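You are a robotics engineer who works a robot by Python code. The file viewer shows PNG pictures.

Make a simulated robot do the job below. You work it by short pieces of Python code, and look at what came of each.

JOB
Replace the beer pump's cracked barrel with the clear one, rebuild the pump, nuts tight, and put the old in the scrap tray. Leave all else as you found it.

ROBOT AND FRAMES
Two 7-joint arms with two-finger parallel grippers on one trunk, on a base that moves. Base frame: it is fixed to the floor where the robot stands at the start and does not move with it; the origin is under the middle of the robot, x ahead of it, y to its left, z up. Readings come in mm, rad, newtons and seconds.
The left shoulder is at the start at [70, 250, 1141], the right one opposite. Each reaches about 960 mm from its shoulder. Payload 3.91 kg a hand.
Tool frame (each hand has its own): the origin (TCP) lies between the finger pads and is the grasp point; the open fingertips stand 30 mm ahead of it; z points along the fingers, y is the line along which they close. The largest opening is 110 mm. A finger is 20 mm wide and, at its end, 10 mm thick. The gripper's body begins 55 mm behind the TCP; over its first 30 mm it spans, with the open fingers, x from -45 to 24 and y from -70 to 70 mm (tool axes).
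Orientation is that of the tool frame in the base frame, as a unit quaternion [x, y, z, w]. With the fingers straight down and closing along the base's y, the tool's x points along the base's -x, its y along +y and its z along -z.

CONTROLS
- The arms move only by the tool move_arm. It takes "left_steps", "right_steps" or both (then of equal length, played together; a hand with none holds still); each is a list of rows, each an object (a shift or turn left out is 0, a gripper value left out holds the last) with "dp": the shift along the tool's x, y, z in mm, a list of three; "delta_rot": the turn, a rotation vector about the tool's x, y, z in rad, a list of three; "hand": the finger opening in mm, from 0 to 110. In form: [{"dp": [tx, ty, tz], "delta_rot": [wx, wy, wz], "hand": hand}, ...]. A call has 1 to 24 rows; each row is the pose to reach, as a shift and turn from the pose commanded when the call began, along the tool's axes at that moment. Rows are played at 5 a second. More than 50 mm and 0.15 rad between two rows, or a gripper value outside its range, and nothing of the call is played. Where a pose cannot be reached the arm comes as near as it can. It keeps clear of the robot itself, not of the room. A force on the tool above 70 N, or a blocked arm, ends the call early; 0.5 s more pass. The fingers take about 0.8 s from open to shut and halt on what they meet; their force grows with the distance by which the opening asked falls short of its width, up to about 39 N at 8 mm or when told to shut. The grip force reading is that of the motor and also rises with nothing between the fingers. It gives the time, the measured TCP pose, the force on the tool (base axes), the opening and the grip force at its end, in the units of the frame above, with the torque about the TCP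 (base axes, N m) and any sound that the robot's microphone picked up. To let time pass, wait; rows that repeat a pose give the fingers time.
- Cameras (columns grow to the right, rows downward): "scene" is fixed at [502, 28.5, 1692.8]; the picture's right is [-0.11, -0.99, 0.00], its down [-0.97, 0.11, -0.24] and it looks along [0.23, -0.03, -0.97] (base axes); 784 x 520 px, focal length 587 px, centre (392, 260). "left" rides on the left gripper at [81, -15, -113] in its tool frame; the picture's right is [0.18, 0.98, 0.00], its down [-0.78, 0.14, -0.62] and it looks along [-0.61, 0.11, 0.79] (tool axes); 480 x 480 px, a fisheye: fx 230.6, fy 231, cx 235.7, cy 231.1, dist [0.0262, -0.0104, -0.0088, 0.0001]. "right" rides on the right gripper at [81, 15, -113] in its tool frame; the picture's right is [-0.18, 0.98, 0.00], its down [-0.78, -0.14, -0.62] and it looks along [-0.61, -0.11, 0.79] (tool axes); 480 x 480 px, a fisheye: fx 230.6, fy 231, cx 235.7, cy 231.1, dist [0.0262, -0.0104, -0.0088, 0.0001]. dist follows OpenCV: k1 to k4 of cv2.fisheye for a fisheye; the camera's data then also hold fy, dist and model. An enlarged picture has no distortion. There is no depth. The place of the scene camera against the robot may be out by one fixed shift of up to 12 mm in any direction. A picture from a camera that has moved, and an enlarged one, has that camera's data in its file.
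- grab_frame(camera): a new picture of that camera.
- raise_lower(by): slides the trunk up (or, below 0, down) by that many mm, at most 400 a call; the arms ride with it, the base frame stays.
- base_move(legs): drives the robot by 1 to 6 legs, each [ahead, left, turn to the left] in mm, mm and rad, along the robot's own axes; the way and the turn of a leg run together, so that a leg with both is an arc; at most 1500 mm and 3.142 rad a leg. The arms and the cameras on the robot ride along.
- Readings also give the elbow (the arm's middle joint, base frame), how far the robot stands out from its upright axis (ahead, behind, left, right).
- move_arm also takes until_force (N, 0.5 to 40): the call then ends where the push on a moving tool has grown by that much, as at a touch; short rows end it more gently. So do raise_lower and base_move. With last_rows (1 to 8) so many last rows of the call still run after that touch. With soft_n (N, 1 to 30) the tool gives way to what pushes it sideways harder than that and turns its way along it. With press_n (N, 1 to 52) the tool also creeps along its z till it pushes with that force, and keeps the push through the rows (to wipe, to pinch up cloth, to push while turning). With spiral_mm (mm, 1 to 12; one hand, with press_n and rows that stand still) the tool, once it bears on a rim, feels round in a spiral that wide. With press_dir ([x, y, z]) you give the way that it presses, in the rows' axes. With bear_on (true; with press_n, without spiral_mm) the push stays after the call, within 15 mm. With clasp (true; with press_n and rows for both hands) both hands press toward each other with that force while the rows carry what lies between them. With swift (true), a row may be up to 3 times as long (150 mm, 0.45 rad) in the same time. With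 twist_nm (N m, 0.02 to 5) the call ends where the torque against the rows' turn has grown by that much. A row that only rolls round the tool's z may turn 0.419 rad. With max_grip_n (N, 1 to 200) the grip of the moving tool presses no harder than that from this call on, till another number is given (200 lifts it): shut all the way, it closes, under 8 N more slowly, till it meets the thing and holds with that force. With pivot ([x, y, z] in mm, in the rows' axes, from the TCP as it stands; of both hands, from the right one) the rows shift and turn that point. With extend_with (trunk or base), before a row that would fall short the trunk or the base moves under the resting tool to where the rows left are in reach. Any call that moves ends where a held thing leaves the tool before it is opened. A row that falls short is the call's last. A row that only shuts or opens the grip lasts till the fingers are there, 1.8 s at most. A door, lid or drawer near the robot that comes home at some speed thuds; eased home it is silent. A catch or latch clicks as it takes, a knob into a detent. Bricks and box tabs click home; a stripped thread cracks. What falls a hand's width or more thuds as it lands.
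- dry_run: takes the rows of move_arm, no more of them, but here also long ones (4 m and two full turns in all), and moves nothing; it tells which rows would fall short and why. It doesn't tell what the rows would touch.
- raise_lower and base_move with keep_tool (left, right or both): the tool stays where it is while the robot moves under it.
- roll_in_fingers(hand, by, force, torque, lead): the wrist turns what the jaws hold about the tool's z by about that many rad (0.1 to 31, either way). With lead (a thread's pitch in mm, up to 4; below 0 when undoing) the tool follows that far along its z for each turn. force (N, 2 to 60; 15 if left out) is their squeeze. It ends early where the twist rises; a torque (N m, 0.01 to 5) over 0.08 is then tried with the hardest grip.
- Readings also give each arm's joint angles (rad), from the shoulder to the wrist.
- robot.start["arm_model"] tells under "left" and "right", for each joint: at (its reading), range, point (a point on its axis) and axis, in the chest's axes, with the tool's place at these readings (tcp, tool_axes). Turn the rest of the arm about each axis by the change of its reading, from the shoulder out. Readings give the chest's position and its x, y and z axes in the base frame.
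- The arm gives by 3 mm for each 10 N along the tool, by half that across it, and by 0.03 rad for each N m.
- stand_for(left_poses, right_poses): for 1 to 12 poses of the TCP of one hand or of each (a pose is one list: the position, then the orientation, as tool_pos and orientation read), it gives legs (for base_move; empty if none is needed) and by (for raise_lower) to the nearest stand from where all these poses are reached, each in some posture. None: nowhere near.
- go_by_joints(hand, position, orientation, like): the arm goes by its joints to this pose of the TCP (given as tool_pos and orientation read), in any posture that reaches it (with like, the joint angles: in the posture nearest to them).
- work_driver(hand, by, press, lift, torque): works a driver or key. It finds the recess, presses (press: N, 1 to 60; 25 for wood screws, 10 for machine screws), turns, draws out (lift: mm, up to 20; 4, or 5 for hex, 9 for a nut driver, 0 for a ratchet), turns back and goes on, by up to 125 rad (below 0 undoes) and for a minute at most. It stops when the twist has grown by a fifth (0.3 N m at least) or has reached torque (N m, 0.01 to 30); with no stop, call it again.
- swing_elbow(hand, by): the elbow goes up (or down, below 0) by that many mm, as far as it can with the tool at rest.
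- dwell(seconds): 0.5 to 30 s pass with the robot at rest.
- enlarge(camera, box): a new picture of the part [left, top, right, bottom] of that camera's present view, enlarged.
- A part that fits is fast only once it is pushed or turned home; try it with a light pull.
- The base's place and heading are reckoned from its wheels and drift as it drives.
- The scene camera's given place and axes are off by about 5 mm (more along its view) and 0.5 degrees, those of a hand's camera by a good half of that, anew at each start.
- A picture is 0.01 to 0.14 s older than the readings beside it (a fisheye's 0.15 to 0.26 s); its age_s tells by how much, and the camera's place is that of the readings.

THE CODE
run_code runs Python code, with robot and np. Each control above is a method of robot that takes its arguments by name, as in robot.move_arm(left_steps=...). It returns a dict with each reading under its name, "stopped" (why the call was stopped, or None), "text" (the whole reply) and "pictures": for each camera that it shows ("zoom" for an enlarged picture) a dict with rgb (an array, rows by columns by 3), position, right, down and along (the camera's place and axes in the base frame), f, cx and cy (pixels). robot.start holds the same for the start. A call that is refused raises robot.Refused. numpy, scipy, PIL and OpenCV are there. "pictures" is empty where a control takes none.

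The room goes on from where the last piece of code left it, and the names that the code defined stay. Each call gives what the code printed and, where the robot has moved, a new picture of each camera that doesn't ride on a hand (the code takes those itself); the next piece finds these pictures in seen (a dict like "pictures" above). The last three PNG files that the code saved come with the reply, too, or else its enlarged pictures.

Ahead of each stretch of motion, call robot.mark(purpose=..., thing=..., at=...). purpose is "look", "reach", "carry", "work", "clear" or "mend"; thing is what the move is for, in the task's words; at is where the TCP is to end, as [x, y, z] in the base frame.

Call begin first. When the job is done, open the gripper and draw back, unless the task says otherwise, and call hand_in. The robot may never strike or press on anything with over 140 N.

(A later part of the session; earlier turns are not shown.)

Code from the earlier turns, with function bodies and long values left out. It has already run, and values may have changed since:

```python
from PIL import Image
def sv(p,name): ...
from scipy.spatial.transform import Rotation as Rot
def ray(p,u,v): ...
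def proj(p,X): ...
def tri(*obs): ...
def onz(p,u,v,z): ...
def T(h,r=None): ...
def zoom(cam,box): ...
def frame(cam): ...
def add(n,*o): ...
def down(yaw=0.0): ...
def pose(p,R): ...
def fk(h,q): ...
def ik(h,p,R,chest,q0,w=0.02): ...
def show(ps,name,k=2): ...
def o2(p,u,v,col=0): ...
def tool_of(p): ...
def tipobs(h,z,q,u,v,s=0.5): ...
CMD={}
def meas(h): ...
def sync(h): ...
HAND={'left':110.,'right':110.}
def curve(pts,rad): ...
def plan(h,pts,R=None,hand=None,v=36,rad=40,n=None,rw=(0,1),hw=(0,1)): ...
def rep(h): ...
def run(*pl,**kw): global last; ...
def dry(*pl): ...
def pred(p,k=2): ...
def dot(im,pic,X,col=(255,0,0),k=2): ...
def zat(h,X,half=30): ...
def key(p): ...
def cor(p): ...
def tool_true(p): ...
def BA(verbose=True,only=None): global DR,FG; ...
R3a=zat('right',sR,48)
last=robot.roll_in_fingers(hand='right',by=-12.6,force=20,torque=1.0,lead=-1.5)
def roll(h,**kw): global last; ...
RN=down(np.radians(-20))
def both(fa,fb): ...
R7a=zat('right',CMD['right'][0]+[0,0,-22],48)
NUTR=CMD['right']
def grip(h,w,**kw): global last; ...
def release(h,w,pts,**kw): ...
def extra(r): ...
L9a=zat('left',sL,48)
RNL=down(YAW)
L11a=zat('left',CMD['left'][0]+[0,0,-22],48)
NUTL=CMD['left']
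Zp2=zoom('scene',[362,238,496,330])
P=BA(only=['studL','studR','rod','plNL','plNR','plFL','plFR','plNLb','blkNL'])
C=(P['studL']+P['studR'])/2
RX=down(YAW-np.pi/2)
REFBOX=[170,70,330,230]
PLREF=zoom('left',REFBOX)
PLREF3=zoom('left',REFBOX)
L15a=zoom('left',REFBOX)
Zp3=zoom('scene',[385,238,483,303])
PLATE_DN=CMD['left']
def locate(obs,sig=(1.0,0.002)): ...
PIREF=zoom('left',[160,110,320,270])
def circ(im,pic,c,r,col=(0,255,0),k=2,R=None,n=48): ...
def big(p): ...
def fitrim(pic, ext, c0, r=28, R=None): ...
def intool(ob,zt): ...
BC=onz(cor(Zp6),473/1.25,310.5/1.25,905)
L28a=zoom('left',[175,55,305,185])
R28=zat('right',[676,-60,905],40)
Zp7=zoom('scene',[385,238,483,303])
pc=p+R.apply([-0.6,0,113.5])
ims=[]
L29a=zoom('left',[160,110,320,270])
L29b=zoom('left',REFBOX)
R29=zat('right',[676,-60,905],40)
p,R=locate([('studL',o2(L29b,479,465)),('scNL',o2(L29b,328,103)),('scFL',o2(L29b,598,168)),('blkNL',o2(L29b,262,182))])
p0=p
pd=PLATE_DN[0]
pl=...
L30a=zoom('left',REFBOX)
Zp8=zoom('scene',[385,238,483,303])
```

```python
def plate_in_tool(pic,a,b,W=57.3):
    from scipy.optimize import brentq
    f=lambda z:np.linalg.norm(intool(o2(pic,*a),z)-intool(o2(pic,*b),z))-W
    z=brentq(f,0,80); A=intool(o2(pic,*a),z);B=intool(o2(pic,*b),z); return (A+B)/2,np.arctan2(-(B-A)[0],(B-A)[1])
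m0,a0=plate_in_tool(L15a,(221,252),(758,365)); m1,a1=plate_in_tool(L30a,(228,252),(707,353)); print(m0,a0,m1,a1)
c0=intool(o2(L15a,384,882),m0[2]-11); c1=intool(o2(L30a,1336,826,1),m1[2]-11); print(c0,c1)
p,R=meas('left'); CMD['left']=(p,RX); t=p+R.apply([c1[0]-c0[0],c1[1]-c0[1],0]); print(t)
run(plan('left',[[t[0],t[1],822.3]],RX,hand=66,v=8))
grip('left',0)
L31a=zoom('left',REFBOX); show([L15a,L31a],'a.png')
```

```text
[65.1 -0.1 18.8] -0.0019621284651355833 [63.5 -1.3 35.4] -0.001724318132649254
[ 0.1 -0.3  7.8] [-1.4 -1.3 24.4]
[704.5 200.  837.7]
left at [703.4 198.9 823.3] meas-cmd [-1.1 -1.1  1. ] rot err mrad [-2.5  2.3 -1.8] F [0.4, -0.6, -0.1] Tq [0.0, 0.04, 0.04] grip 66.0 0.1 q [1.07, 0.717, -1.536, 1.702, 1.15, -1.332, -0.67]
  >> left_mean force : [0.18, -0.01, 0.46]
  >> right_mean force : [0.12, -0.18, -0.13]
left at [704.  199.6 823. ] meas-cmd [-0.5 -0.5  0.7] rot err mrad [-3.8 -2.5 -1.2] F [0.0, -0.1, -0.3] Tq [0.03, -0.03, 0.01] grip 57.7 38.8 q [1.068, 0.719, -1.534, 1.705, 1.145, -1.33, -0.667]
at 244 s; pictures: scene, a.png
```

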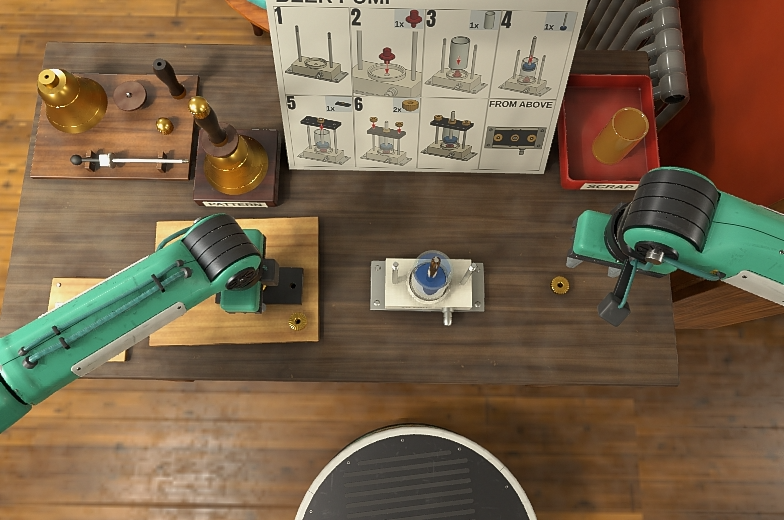

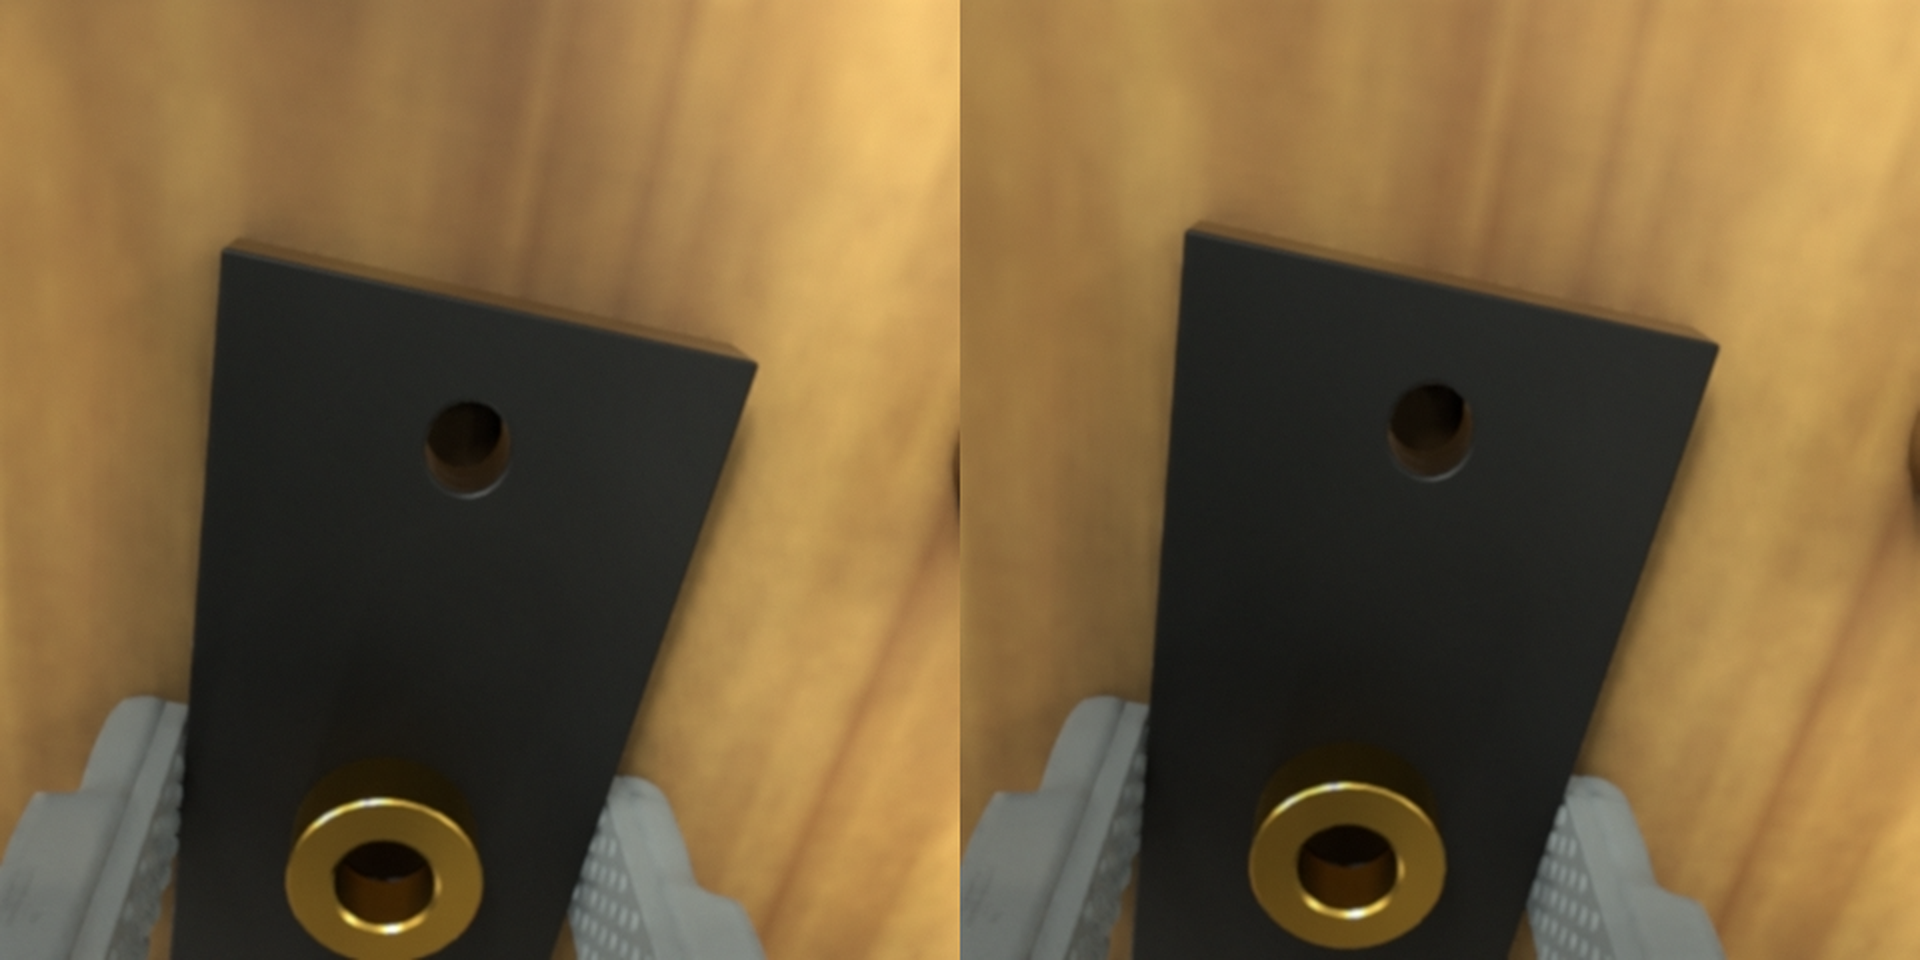

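```python
m2,a2=plate_in_tool(L31a,(225,233),(759,346)); print(m2,a2)
PCT=np.array([m2[0]-65.5,m2[1],31.5]); print(PCT, intool(o2(L31a,1347,866,1),m2[2]-11))
p0=CMD['left'][0]; CMD['left']=(p0+[-0.6,-0.6,0.7],Rot.from_rotvec([-0.002,0,-0.001])*RX); p0=CMD['left'][0]
t=C-RX.apply([PCT[0],PCT[1],0])
robot.mark(purpose='carry',thing='top plate onto the beer pump',at=[float(t[0]),float(t[1]),937.])
pl=plan('left',[[p0[0],p0[1],1030],[t[0],t[1],1032],[t[0],t[1],1006]],RX,rad=[100,20],v=40); print(len(pl['rows']))
run(pl)
L32=frame('left'); L32a=zoom('left',REFBOX); show([PLREF3,L32a],'a.png'); print(pred(L32a))
R32=zat('right',[668,-115,970],50); Zp9=zoom('scene',[385,228,503,306]); show([R32],'b.png'); show([Zp9],'c.png',1.5); print(pred(R32))
```

```text
[66.6 -0.1 20.7] -0.0025928563092981584
[ 1.1 -0.1 31.5] [ 1.4 -0.2  9.7]
17
left at [ 675.1  -61.8 1005. ] meas-cmd [-0.5 -0.7 -1. ] rot err mrad [-2.4 -1.4 -1.1] F [1.0, -0.9, -1.4] Tq [0.01, 0.02, -0.05] grip 57.7 39.2 q [1.335, 0.188, -1.461, 1.672, 1.34, -1.655, -0.239]
{'studL': [456.0, 345.0], 'studR': [346.0, 914.0], 'rod': [393.0, 759.0], 'plNR': [213.0, 895.0], 'plNL': [282.0, 182.0], 'plFL': [649.0, 264.0], 'bpNL': [294.0, 18.0], 'bpNR': [228.0, 719.0], 'scNL': [334.0, 85.0], 'scNR': [263.0, 698.0], 'plNLb': [289.0, 177.0], 'scFL': [562.0, 138.0], 'scFR': [429.0, 731.0], 'blkNL': [282.0, 149.0], 'blkNR': [229.0, 693.0], 'plFR': [461.0, 935.0]}
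{'studR': [449.0, 761.0], 'rod': [880.0, 680.0], 'plNR': [360.0, 665.0], 'plFL': [856.0, 675.0], 'bpNL': [560.0, 446.0], 'bpNR': [123.0, 656.0], 'scNL': [532.0, 493.0], 'scNR': [148.0, 671.0], 'bdNR': [952.0, 61.0], 'bdFR': [672.0, 737.0], 'plNLb': [959.0, 395.0], 'scFL': [490.0, 648.0], 'scFR': [161.0, 783.0], 'blkNL': [564.0, 464.0], 'blkNR': [198.0, 636.0], 'plFR': [341.0, 853.0]}
at 248 s; pictures: scene, a.png, b.png, c.png
```

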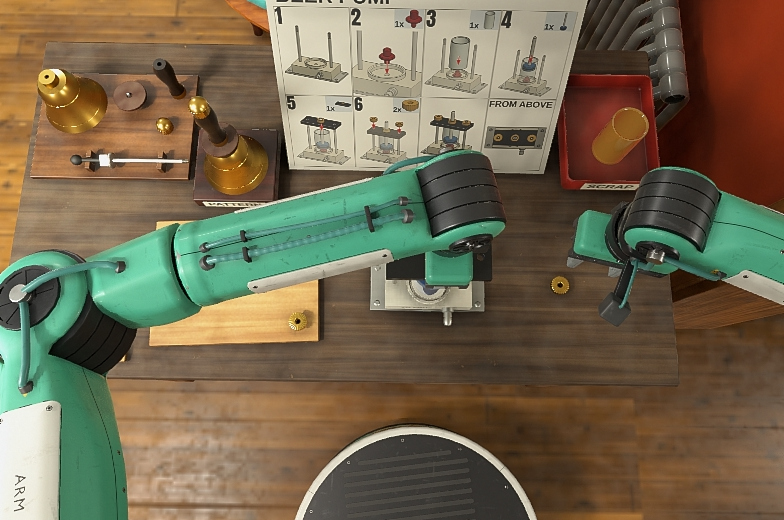

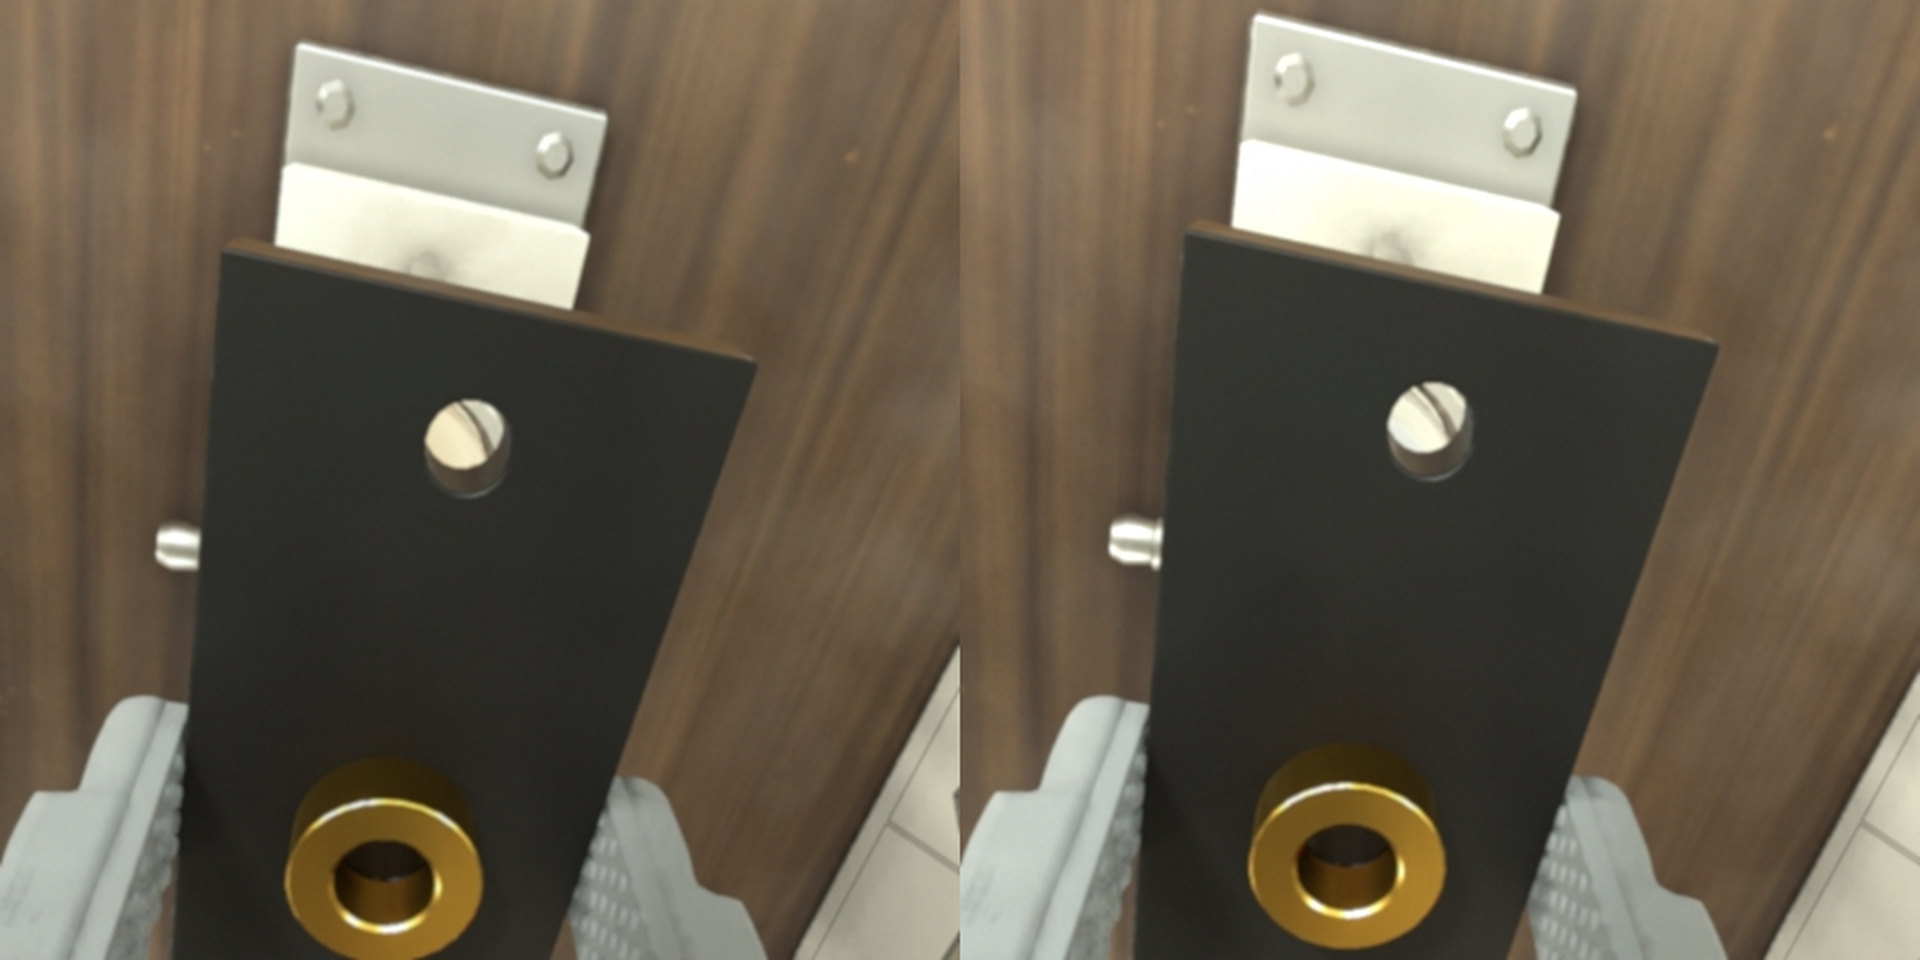

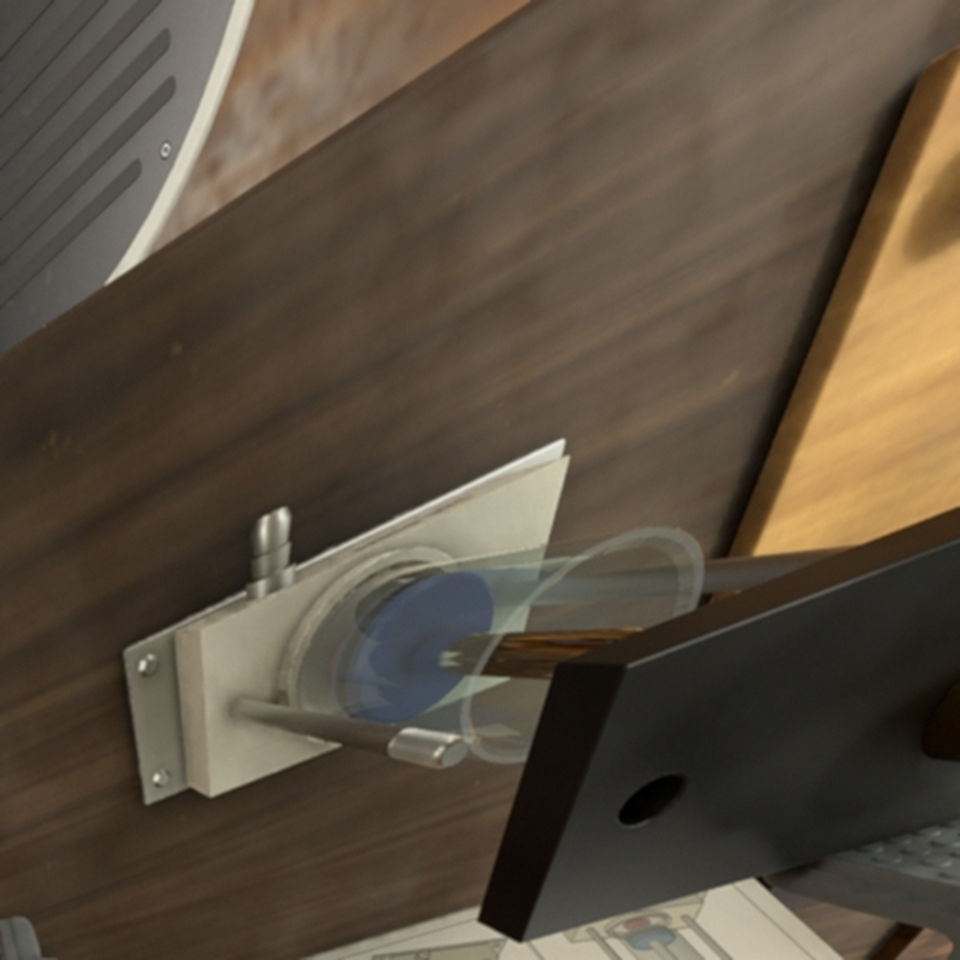

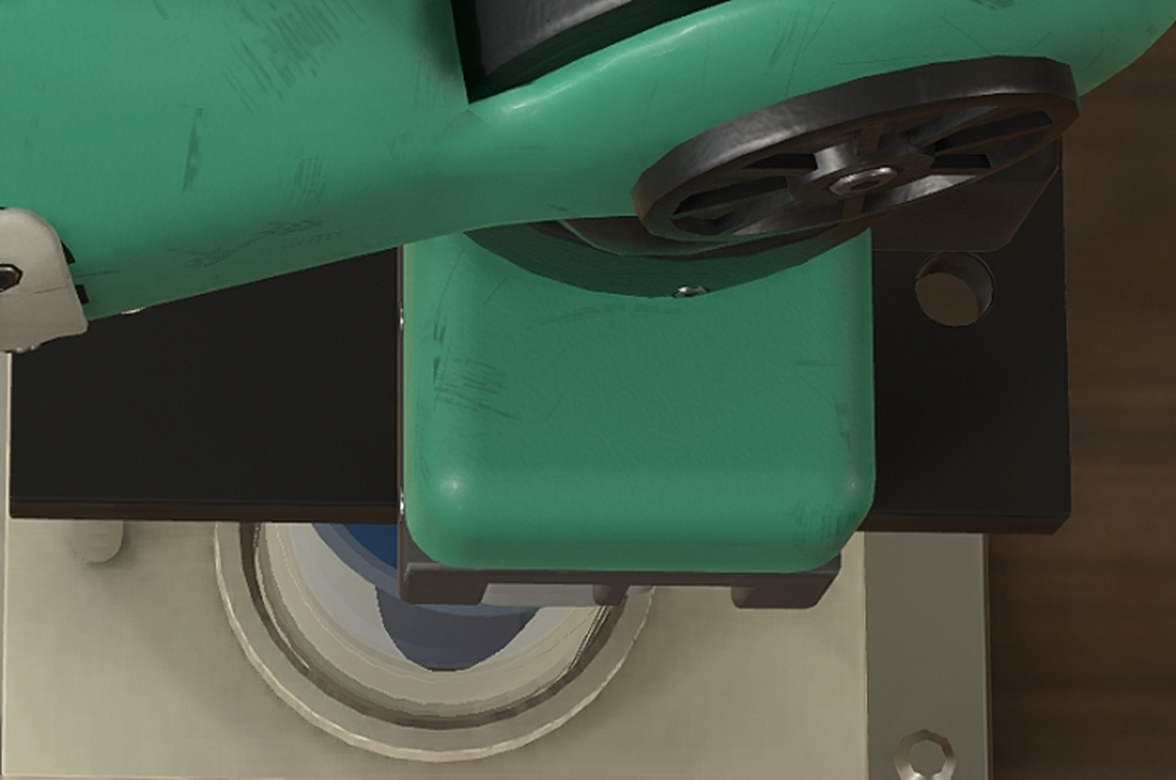

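```python
p,R=locate([('bpNL',o2(L32a,1254,14,1)),('scNL',o2(L32a,1293,79,1)),('scFL',o2(L32a,1522,133,1)),('blkNL',o2(L32a,1241,143,1))]); print(p,1000*(R*RX.inv()).as_rotvec())
locate([('studR',o2(R32,453,752)),('bpNL',o2(R32,565,438)),('blkNL',o2(R32,570,456)),('blkNR',o2(R32,202,629)),('scFR',o2(R32,162,778))])
s=lambda u,v:(cor(Zp9),u/1.5-0.17,v/1.5-0.17)
c2=lambda o:(cor(o[0]),o[1],o[2])
NL,e1=tri(s(9,501),c2(o2(L32a,1184,236,1))); NR,e2=tri(s(1072,515),c2(o2(R32,628,664))); H,e3=tri(s(956,288),c2(o2(R32,653,800)))
print(NL-P['plNL'],e1,NR-P['plNR'],e2,H-P['studR'],e3)
print('centre by tool',p+R.apply([1.25,-0.15,31.5])-C)
```

```text
locate [ 0.1 -0.6  0.1] [-0.8 -0.1  0. ] res [0.3 0.2 0.2 0.3]
[ 675.   -63.  1005.1] [-2.9 -2.4 -1.1]
locate [ 1.1 -0.9  0.2] [-0.9 -1.  -0.7] res [0.7 0.1 0.2 0.7 0.5]
[-0.7 -2.1 67.1] [0.3, 0.3] [-0.9 -1.9 66.9] [0.2, 0.2] [-0.7 -1.7 48.6] [0.0, 0.0]
centre by tool [-0.6 -1.9 37.9]
at 248 s; pictures: none, as the robot has not moved
```

```python
CMD['left']=(p,Rot.from_rotvec([-0.0015,-0.002,-0.001])*RX); t=p+[0.75,1.85,0]
run(plan('left',[[t[0]-0.4,t[1],999],[t[0],t[1],975],[t[0],t[1],931]],RX,v=4.6,rad=3),until_force=7)
L33=frame('left'); L33a=zoom('left',REFBOX); show([PLREF,L33a],'a.png')
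R33=zat('right',[668,-115,970],50); show([R33],'b.png'); print(pred(R33))
```

```text
STOPPED stopped in row 22 (left hand): the force on the tool changed by as much as was asked; the commanded pose now lies on the row's line, as far along as the tool got
left at [675.6 -59.4 938.8] meas-cmd [0. 0. 0.] rot err mrad [0. 0. 0.] F [-0.4, -0.7, 0.4] Tq [-0.02, -0.02, 0.01] grip 57.7 39.4 q [1.258, 0.192, -1.532, 1.63, 1.257, -1.562, -0.265]
{'studR': [451.0, 758.0], 'rod': [890.0, 673.0], 'plNR': [361.0, 660.0], 'plFL': [864.0, 670.0], 'bpNL': [563.0, 440.0], 'bpNR': [121.0, 654.0], 'scNL': [534.0, 489.0], 'scNR': [145.0, 670.0], 'bdFR': [674.0, 736.0], 'scFL': [492.0, 646.0], 'scFR': [158.0, 783.0], 'blkNL': [567.0, 459.0], 'blkNR': [196.0, 633.0], 'plFR': [341.0, 852.0]}
at 253 s; pictures: scene, a.png, b.png
```

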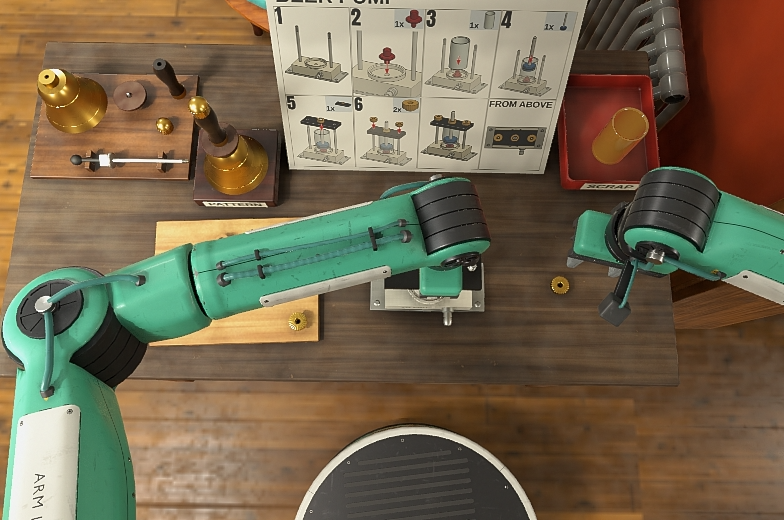

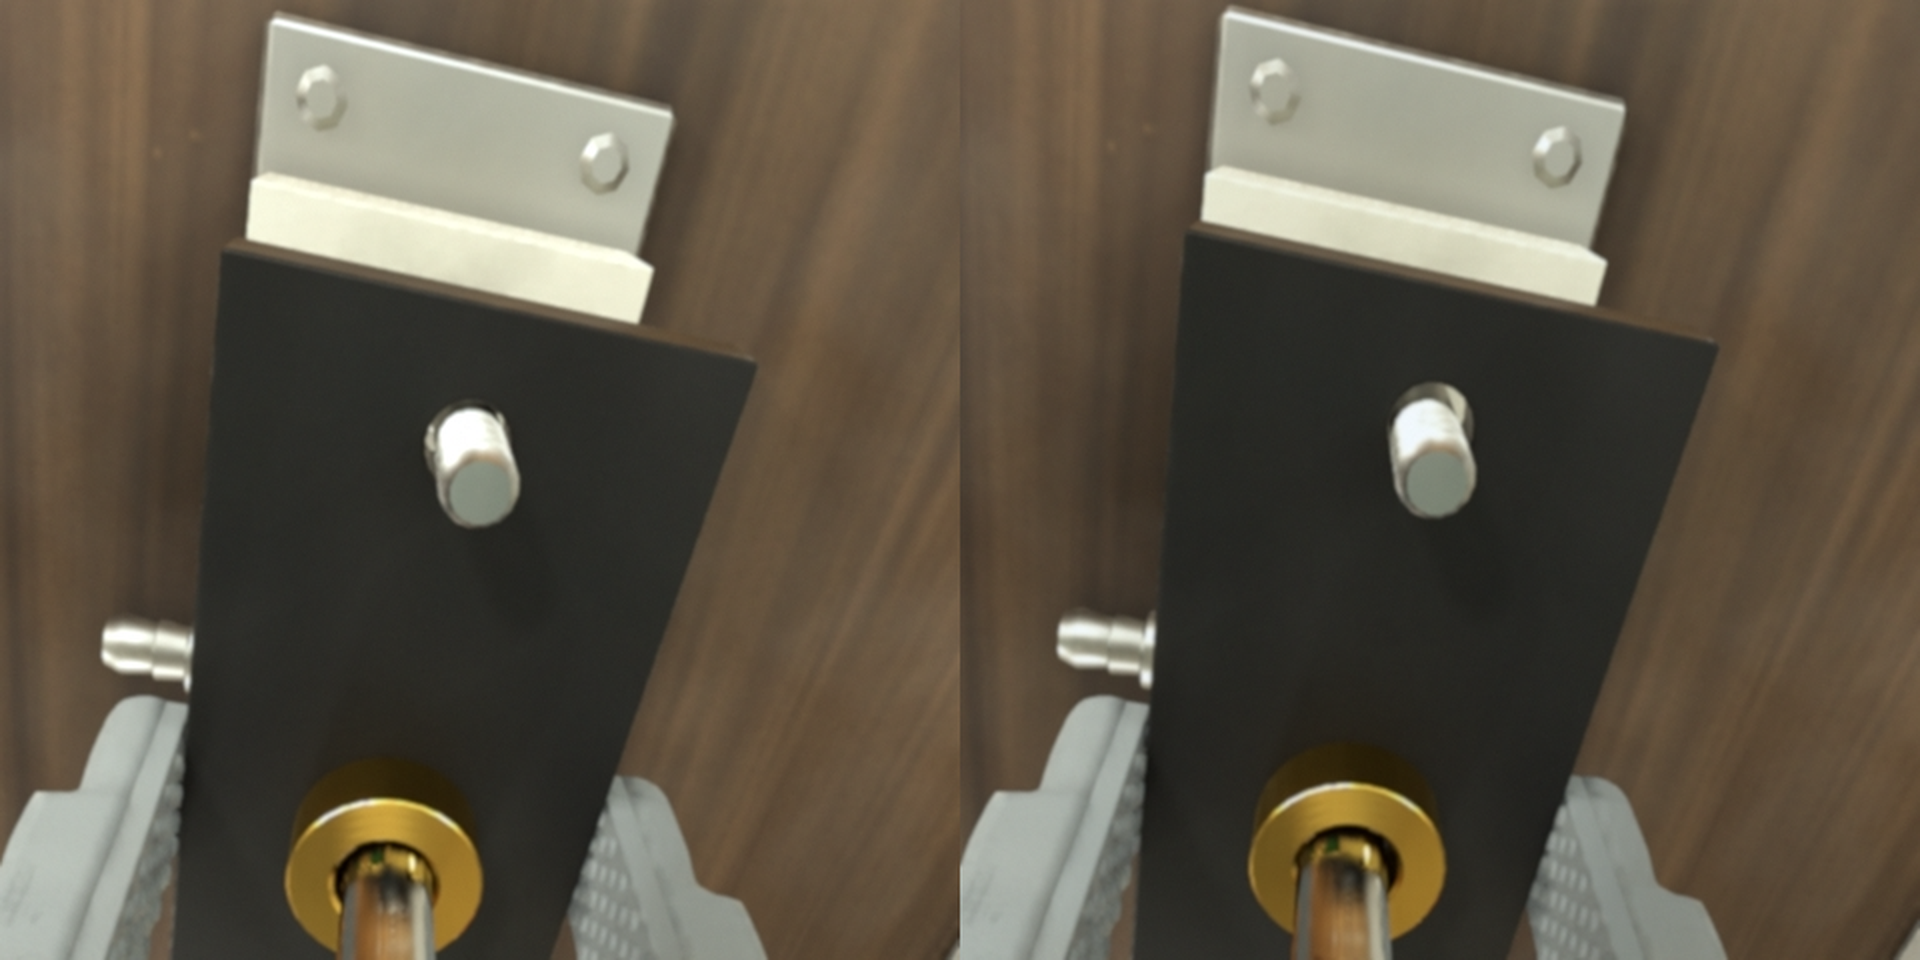

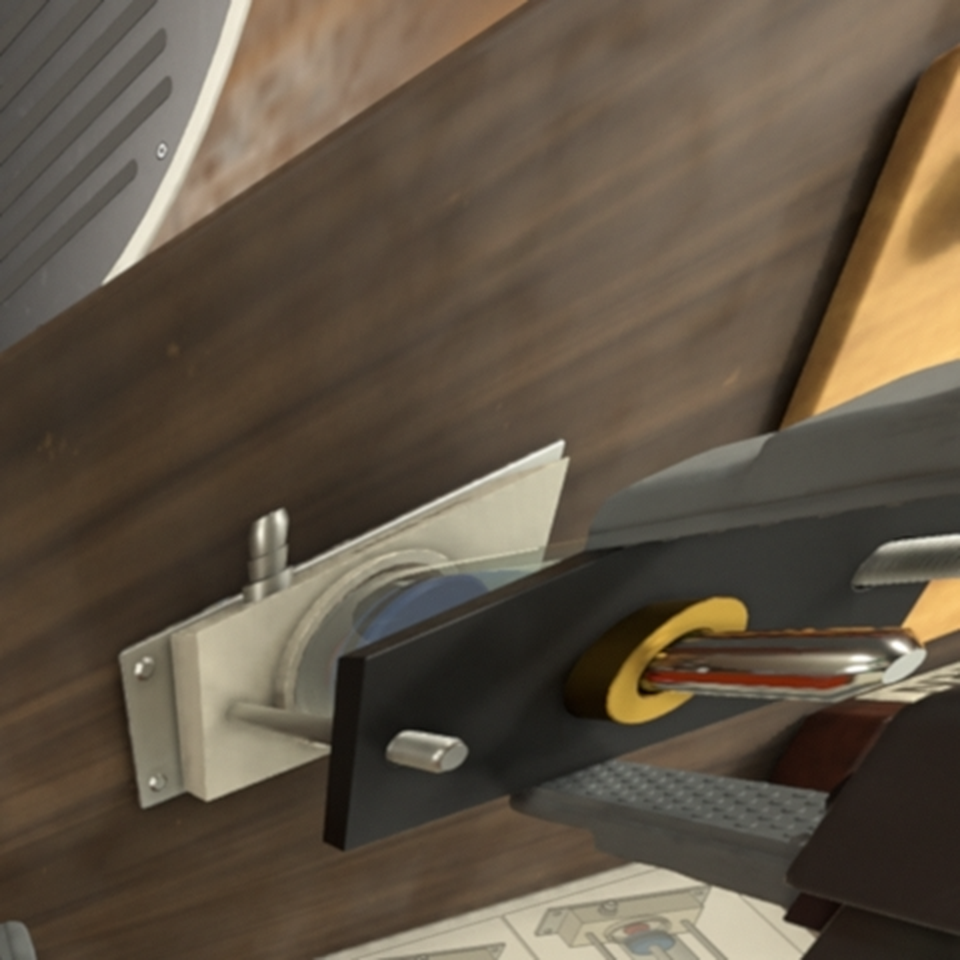

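```python
p0=CMD['left'][0]; nl=NUTL[0]; nr=NUTR[0]
robot.mark(purpose='reach',thing='the two nuts of the beer pump',at=[float(nl[0]),float(nl[1]),824.])
a=release('left',72,[[p0[0],p0[1],1012],[nl[0],nl[1],1000],[nl[0],nl[1],842]],R=RNL,hand=44,hw=(0.35,0.8),rad=[35,90],rw=(0.15,0.95),v=40)
b=plan('right',[[nr[0],nr[1],832]],RN,n=len(a['rows']))
print(len(a['rows']),np.abs(np.diff([r.get('delta_rot',[0,0,0])[2] for r in a['rows']])).max())
run(a,b)
NB_L=[190,145,286,241]; NB_R=[186,150,282,246]
L34a=zoom('left',NB_L); R34a=zoom('right',NB_R); show([L34a,R34a],'a.png')
Zp10=zoom('scene',[362,238,496,330]); show([Zp2,Zp10],'b.png',1.25)
```

```text
21 0.14036619628054164
left at [640.5 146.8 843.3] meas-cmd [-0.5  1.6  1.3] rot err mrad [ 7.   5.2 -0.4] F [-0.1, 0.6, 0.0] Tq [0.0, -0.03, 0.02] grip 45.0 0.1 q [0.962, 0.675, -1.435, 1.895, 1.044, -1.489, 1.082]
right at [ 652.  -266.4  832.6] meas-cmd [ 0.4 -0.9  0.6] rot err mrad [ 1.5 -4.8 -0.7] F [-0.5, 0.0, -0.1] Tq [0.03, 0.03, 0.0] grip 44.7 0.1 q [0.976, 0.922, -1.461, 1.887, -2.037, 1.333, -1.789]
at 258 s; pictures: scene, a.png, b.png
```

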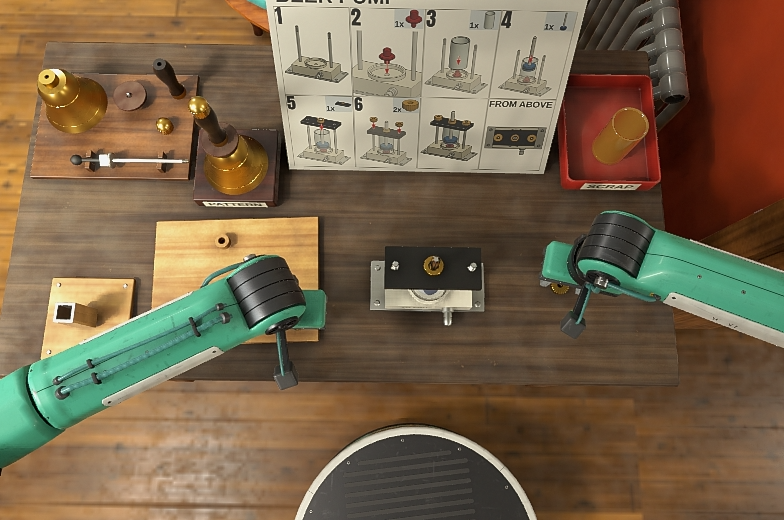

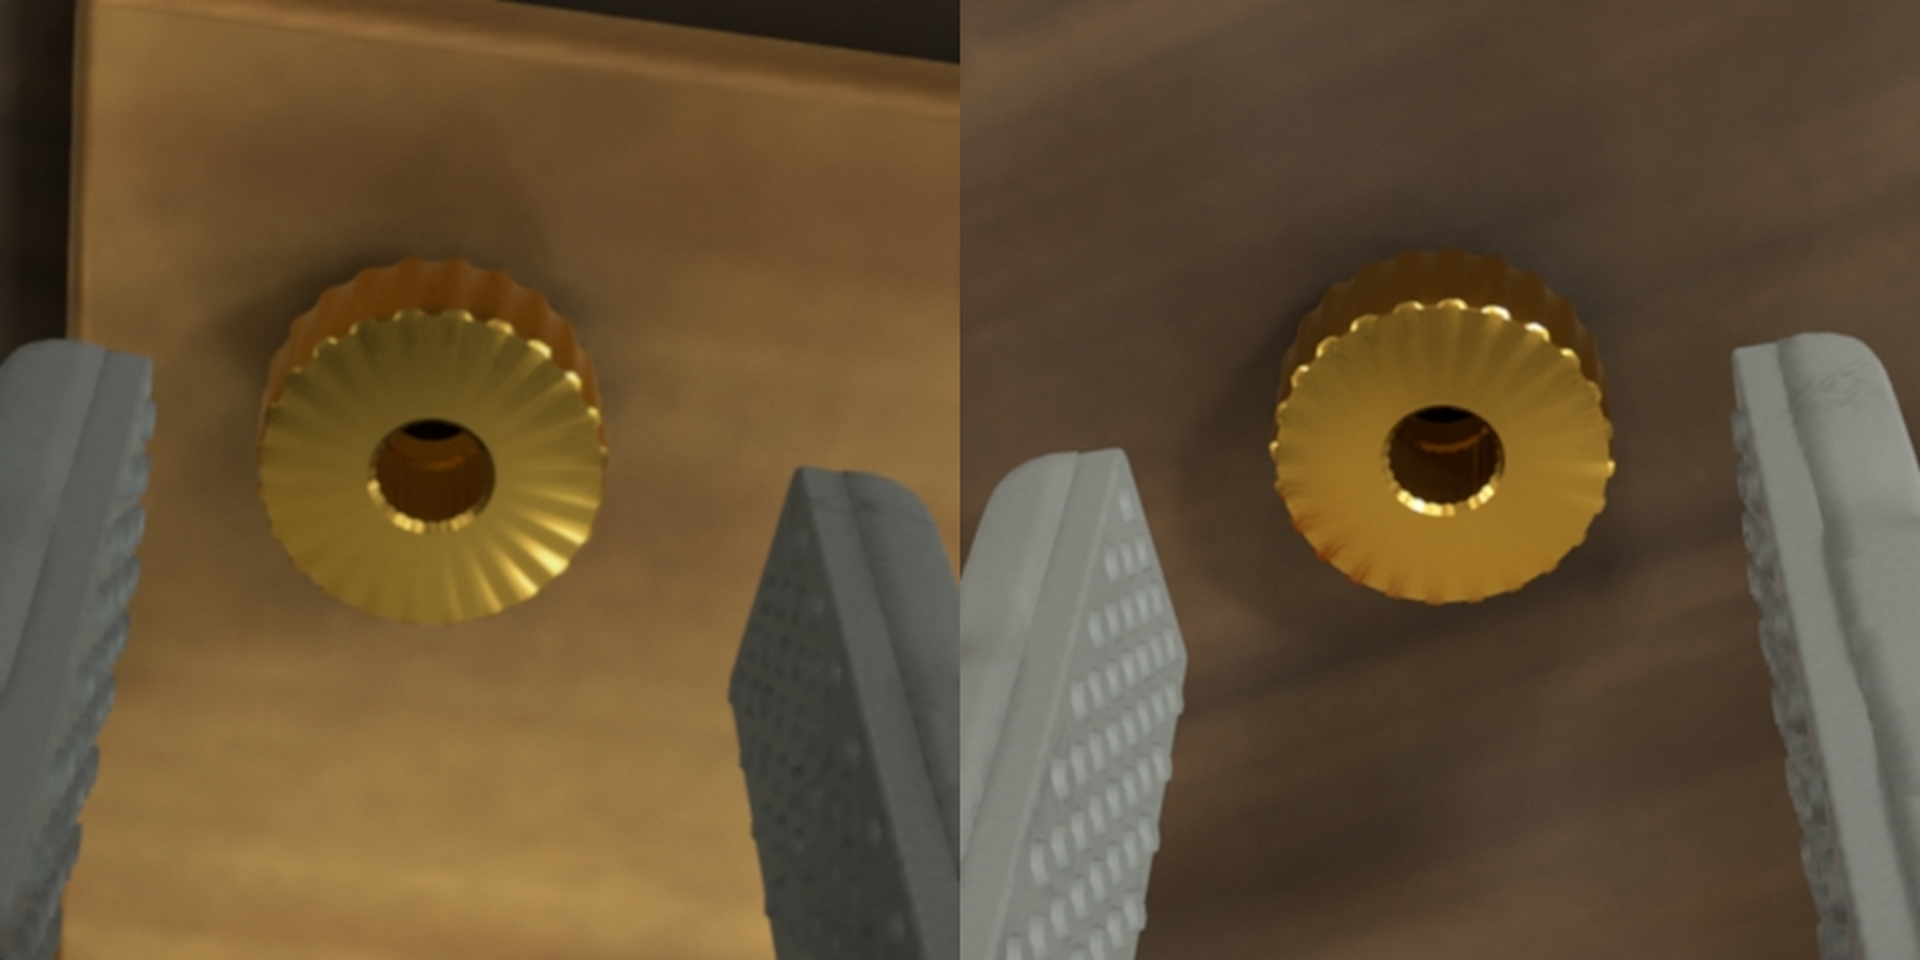

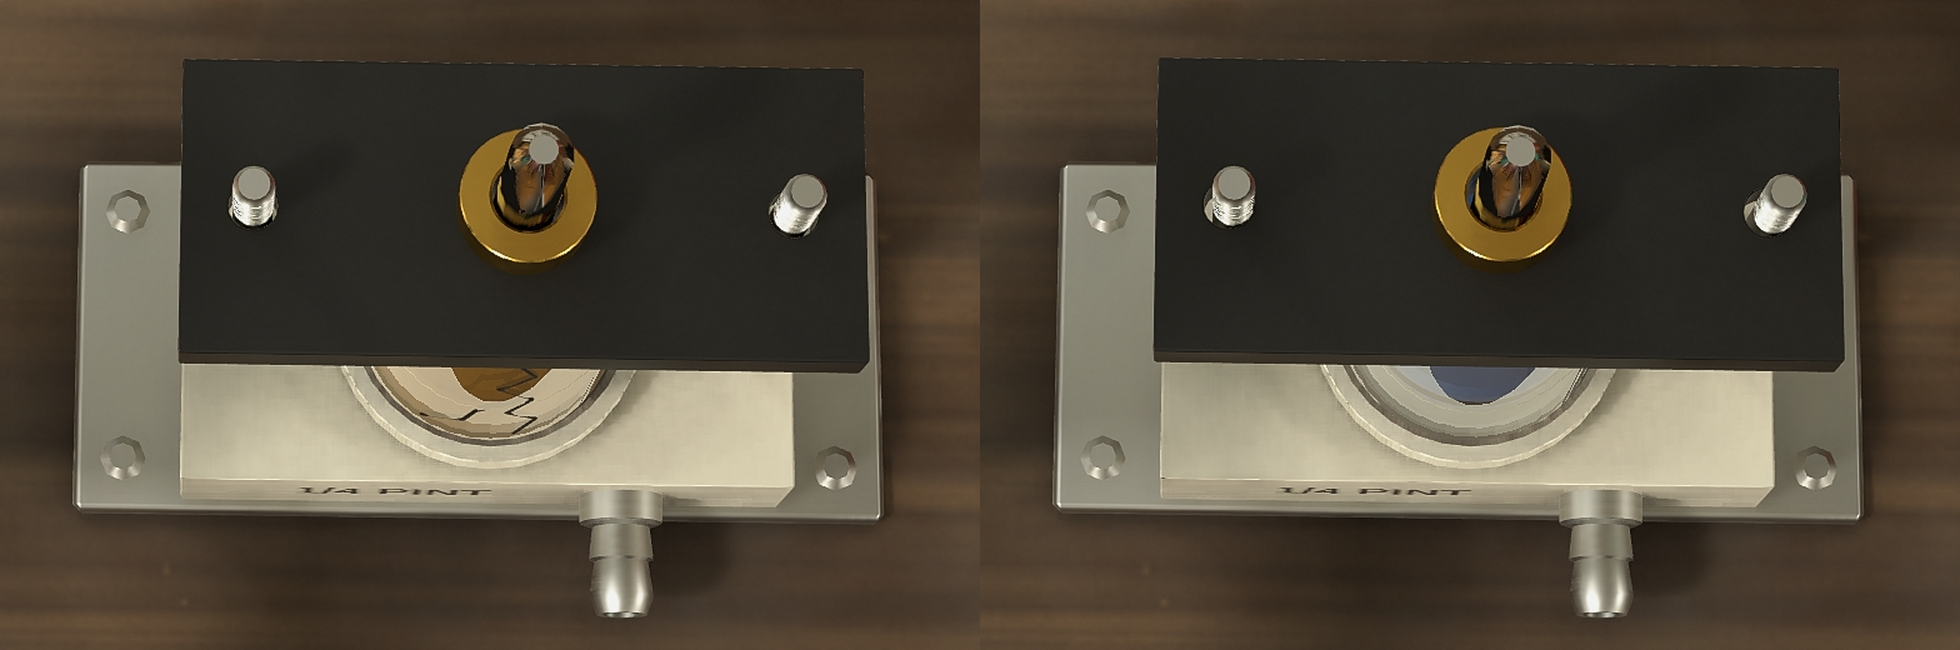

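```python
def nut_in_tool(pic,ext,r=13.75):
    p,R=tool_true(pic); c,e=fitrim(pic,ext,p+R.apply([0,0,30]),r,R); return R.inv().apply(c-p)
print(nut_in_tool(L34a,(256,609,308,626)),nut_in_tool(R34a,(309,656,298,605)))
print('at release',nut_in_tool(L11a,(290,667,314,648)),nut_in_tool(R7a,(299,668,341,665)),'on pump',nut_in_tool(R3a,(304,684,292,619)),nut_in_tool(L9a,(242,632,268,607)))
dl=intool(o2(L34a,431,477),38.6); dr=intool(o2(R34a,1442,460,1),37.9); print(dl,dr)
```

```text
[-0.9 -1.8 39.7] [ 0.5 -0.2 37.6]
at release [-2.2  0.5 24.9] [-0.6 -0.2 22.3] on pump [ 0.3  0.8 19.9] [ 0.2  0.1 22.8]
[-0.5 -1.9 38.6] [ 0.2 -0.3 37.9]
at 258 s; pictures: none, as the robot has not moved
```

```python
pL,RL=meas('left'); pR,RR=meas('right')
RL=Rot.from_rotvec(0.7*(RL*RNL.inv()).as_rotvec())*RNL; RR=Rot.from_rotvec(0.7*(RR*RN.inv()).as_rotvec())*RN
CMD['left']=(pL,RL); CMD['right']=(pR,RR)
tl=pL+RL.apply([-0.6,-1.85,17.8]); tr=pR+RR.apply([0.3,-0.25,17])
a,b=both(lambda n:plan('left',[tl],RNL,hand=36,v=8,n=n),lambda n:plan('right',[tr],RN,hand=36,v=8,n=n))
run(a,b)
last=robot.move_arm(left_steps=[{'hand':0}],right_steps=[{'hand':0}]); HAND['left']=HAND['right']=0; extra(last); rep('left'); rep('right')
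L35a=zoom('left',NB_L); R35a=zoom('right',NB_R); show([L35a,R35a],'a.png')
```

```text
left at [641.  144.5 826.1] meas-cmd [ 0.2 -0.4  0.7] rot err mrad [-0.9  0.2  1.5] F [0.5, 0.6, -0.3] Tq [0.0, 0.0, -0.02] grip 37.2 0.0 q [0.935, 0.663, -1.443, 1.866, 1.016, -1.456, 1.075]
right at [ 651.1 -265.5  815.4] meas-cmd [-0.5  0.9 -0.2] rot err mrad [ 3.5 -4.3 -0.8] F [-0.2, 0.4, -0.2] Tq [0.05, 0.01, -0.01] grip 36.9 0.0 q [0.953, 0.909, -1.47, 1.861, -2.056, 1.306, -1.796]
  >> left_mean force : [-0.16, 0.27, -0.01]
  >> right_mean force : [-0.02, 0.19, 0.07]
left at [641.5 142.9 825.4] meas-cmd [ 0.7 -2.1 -0.1] rot err mrad [-1.9  0.5  0.9] F [-0.6, 0.6, -0.3] Tq [0.01, -0.02, -0.02] grip 24.9 38.6 q [0.937, 0.661, -1.442, 1.862, 1.018, -1.457, 1.073]
right at [ 651.1 -265.9  815.4] meas-cmd [-0.6  0.6 -0.2] rot err mrad [ 4.2 -2.3 -0.8] F [-0.2, 0.2, 0.3] Tq [-0.01, 0.01, -0.02] grip 25.0 38.9 q [0.953, 0.911, -1.47, 1.859, -2.054, 1.306, -1.798]
at 261 s; pictures: scene, a.png
```

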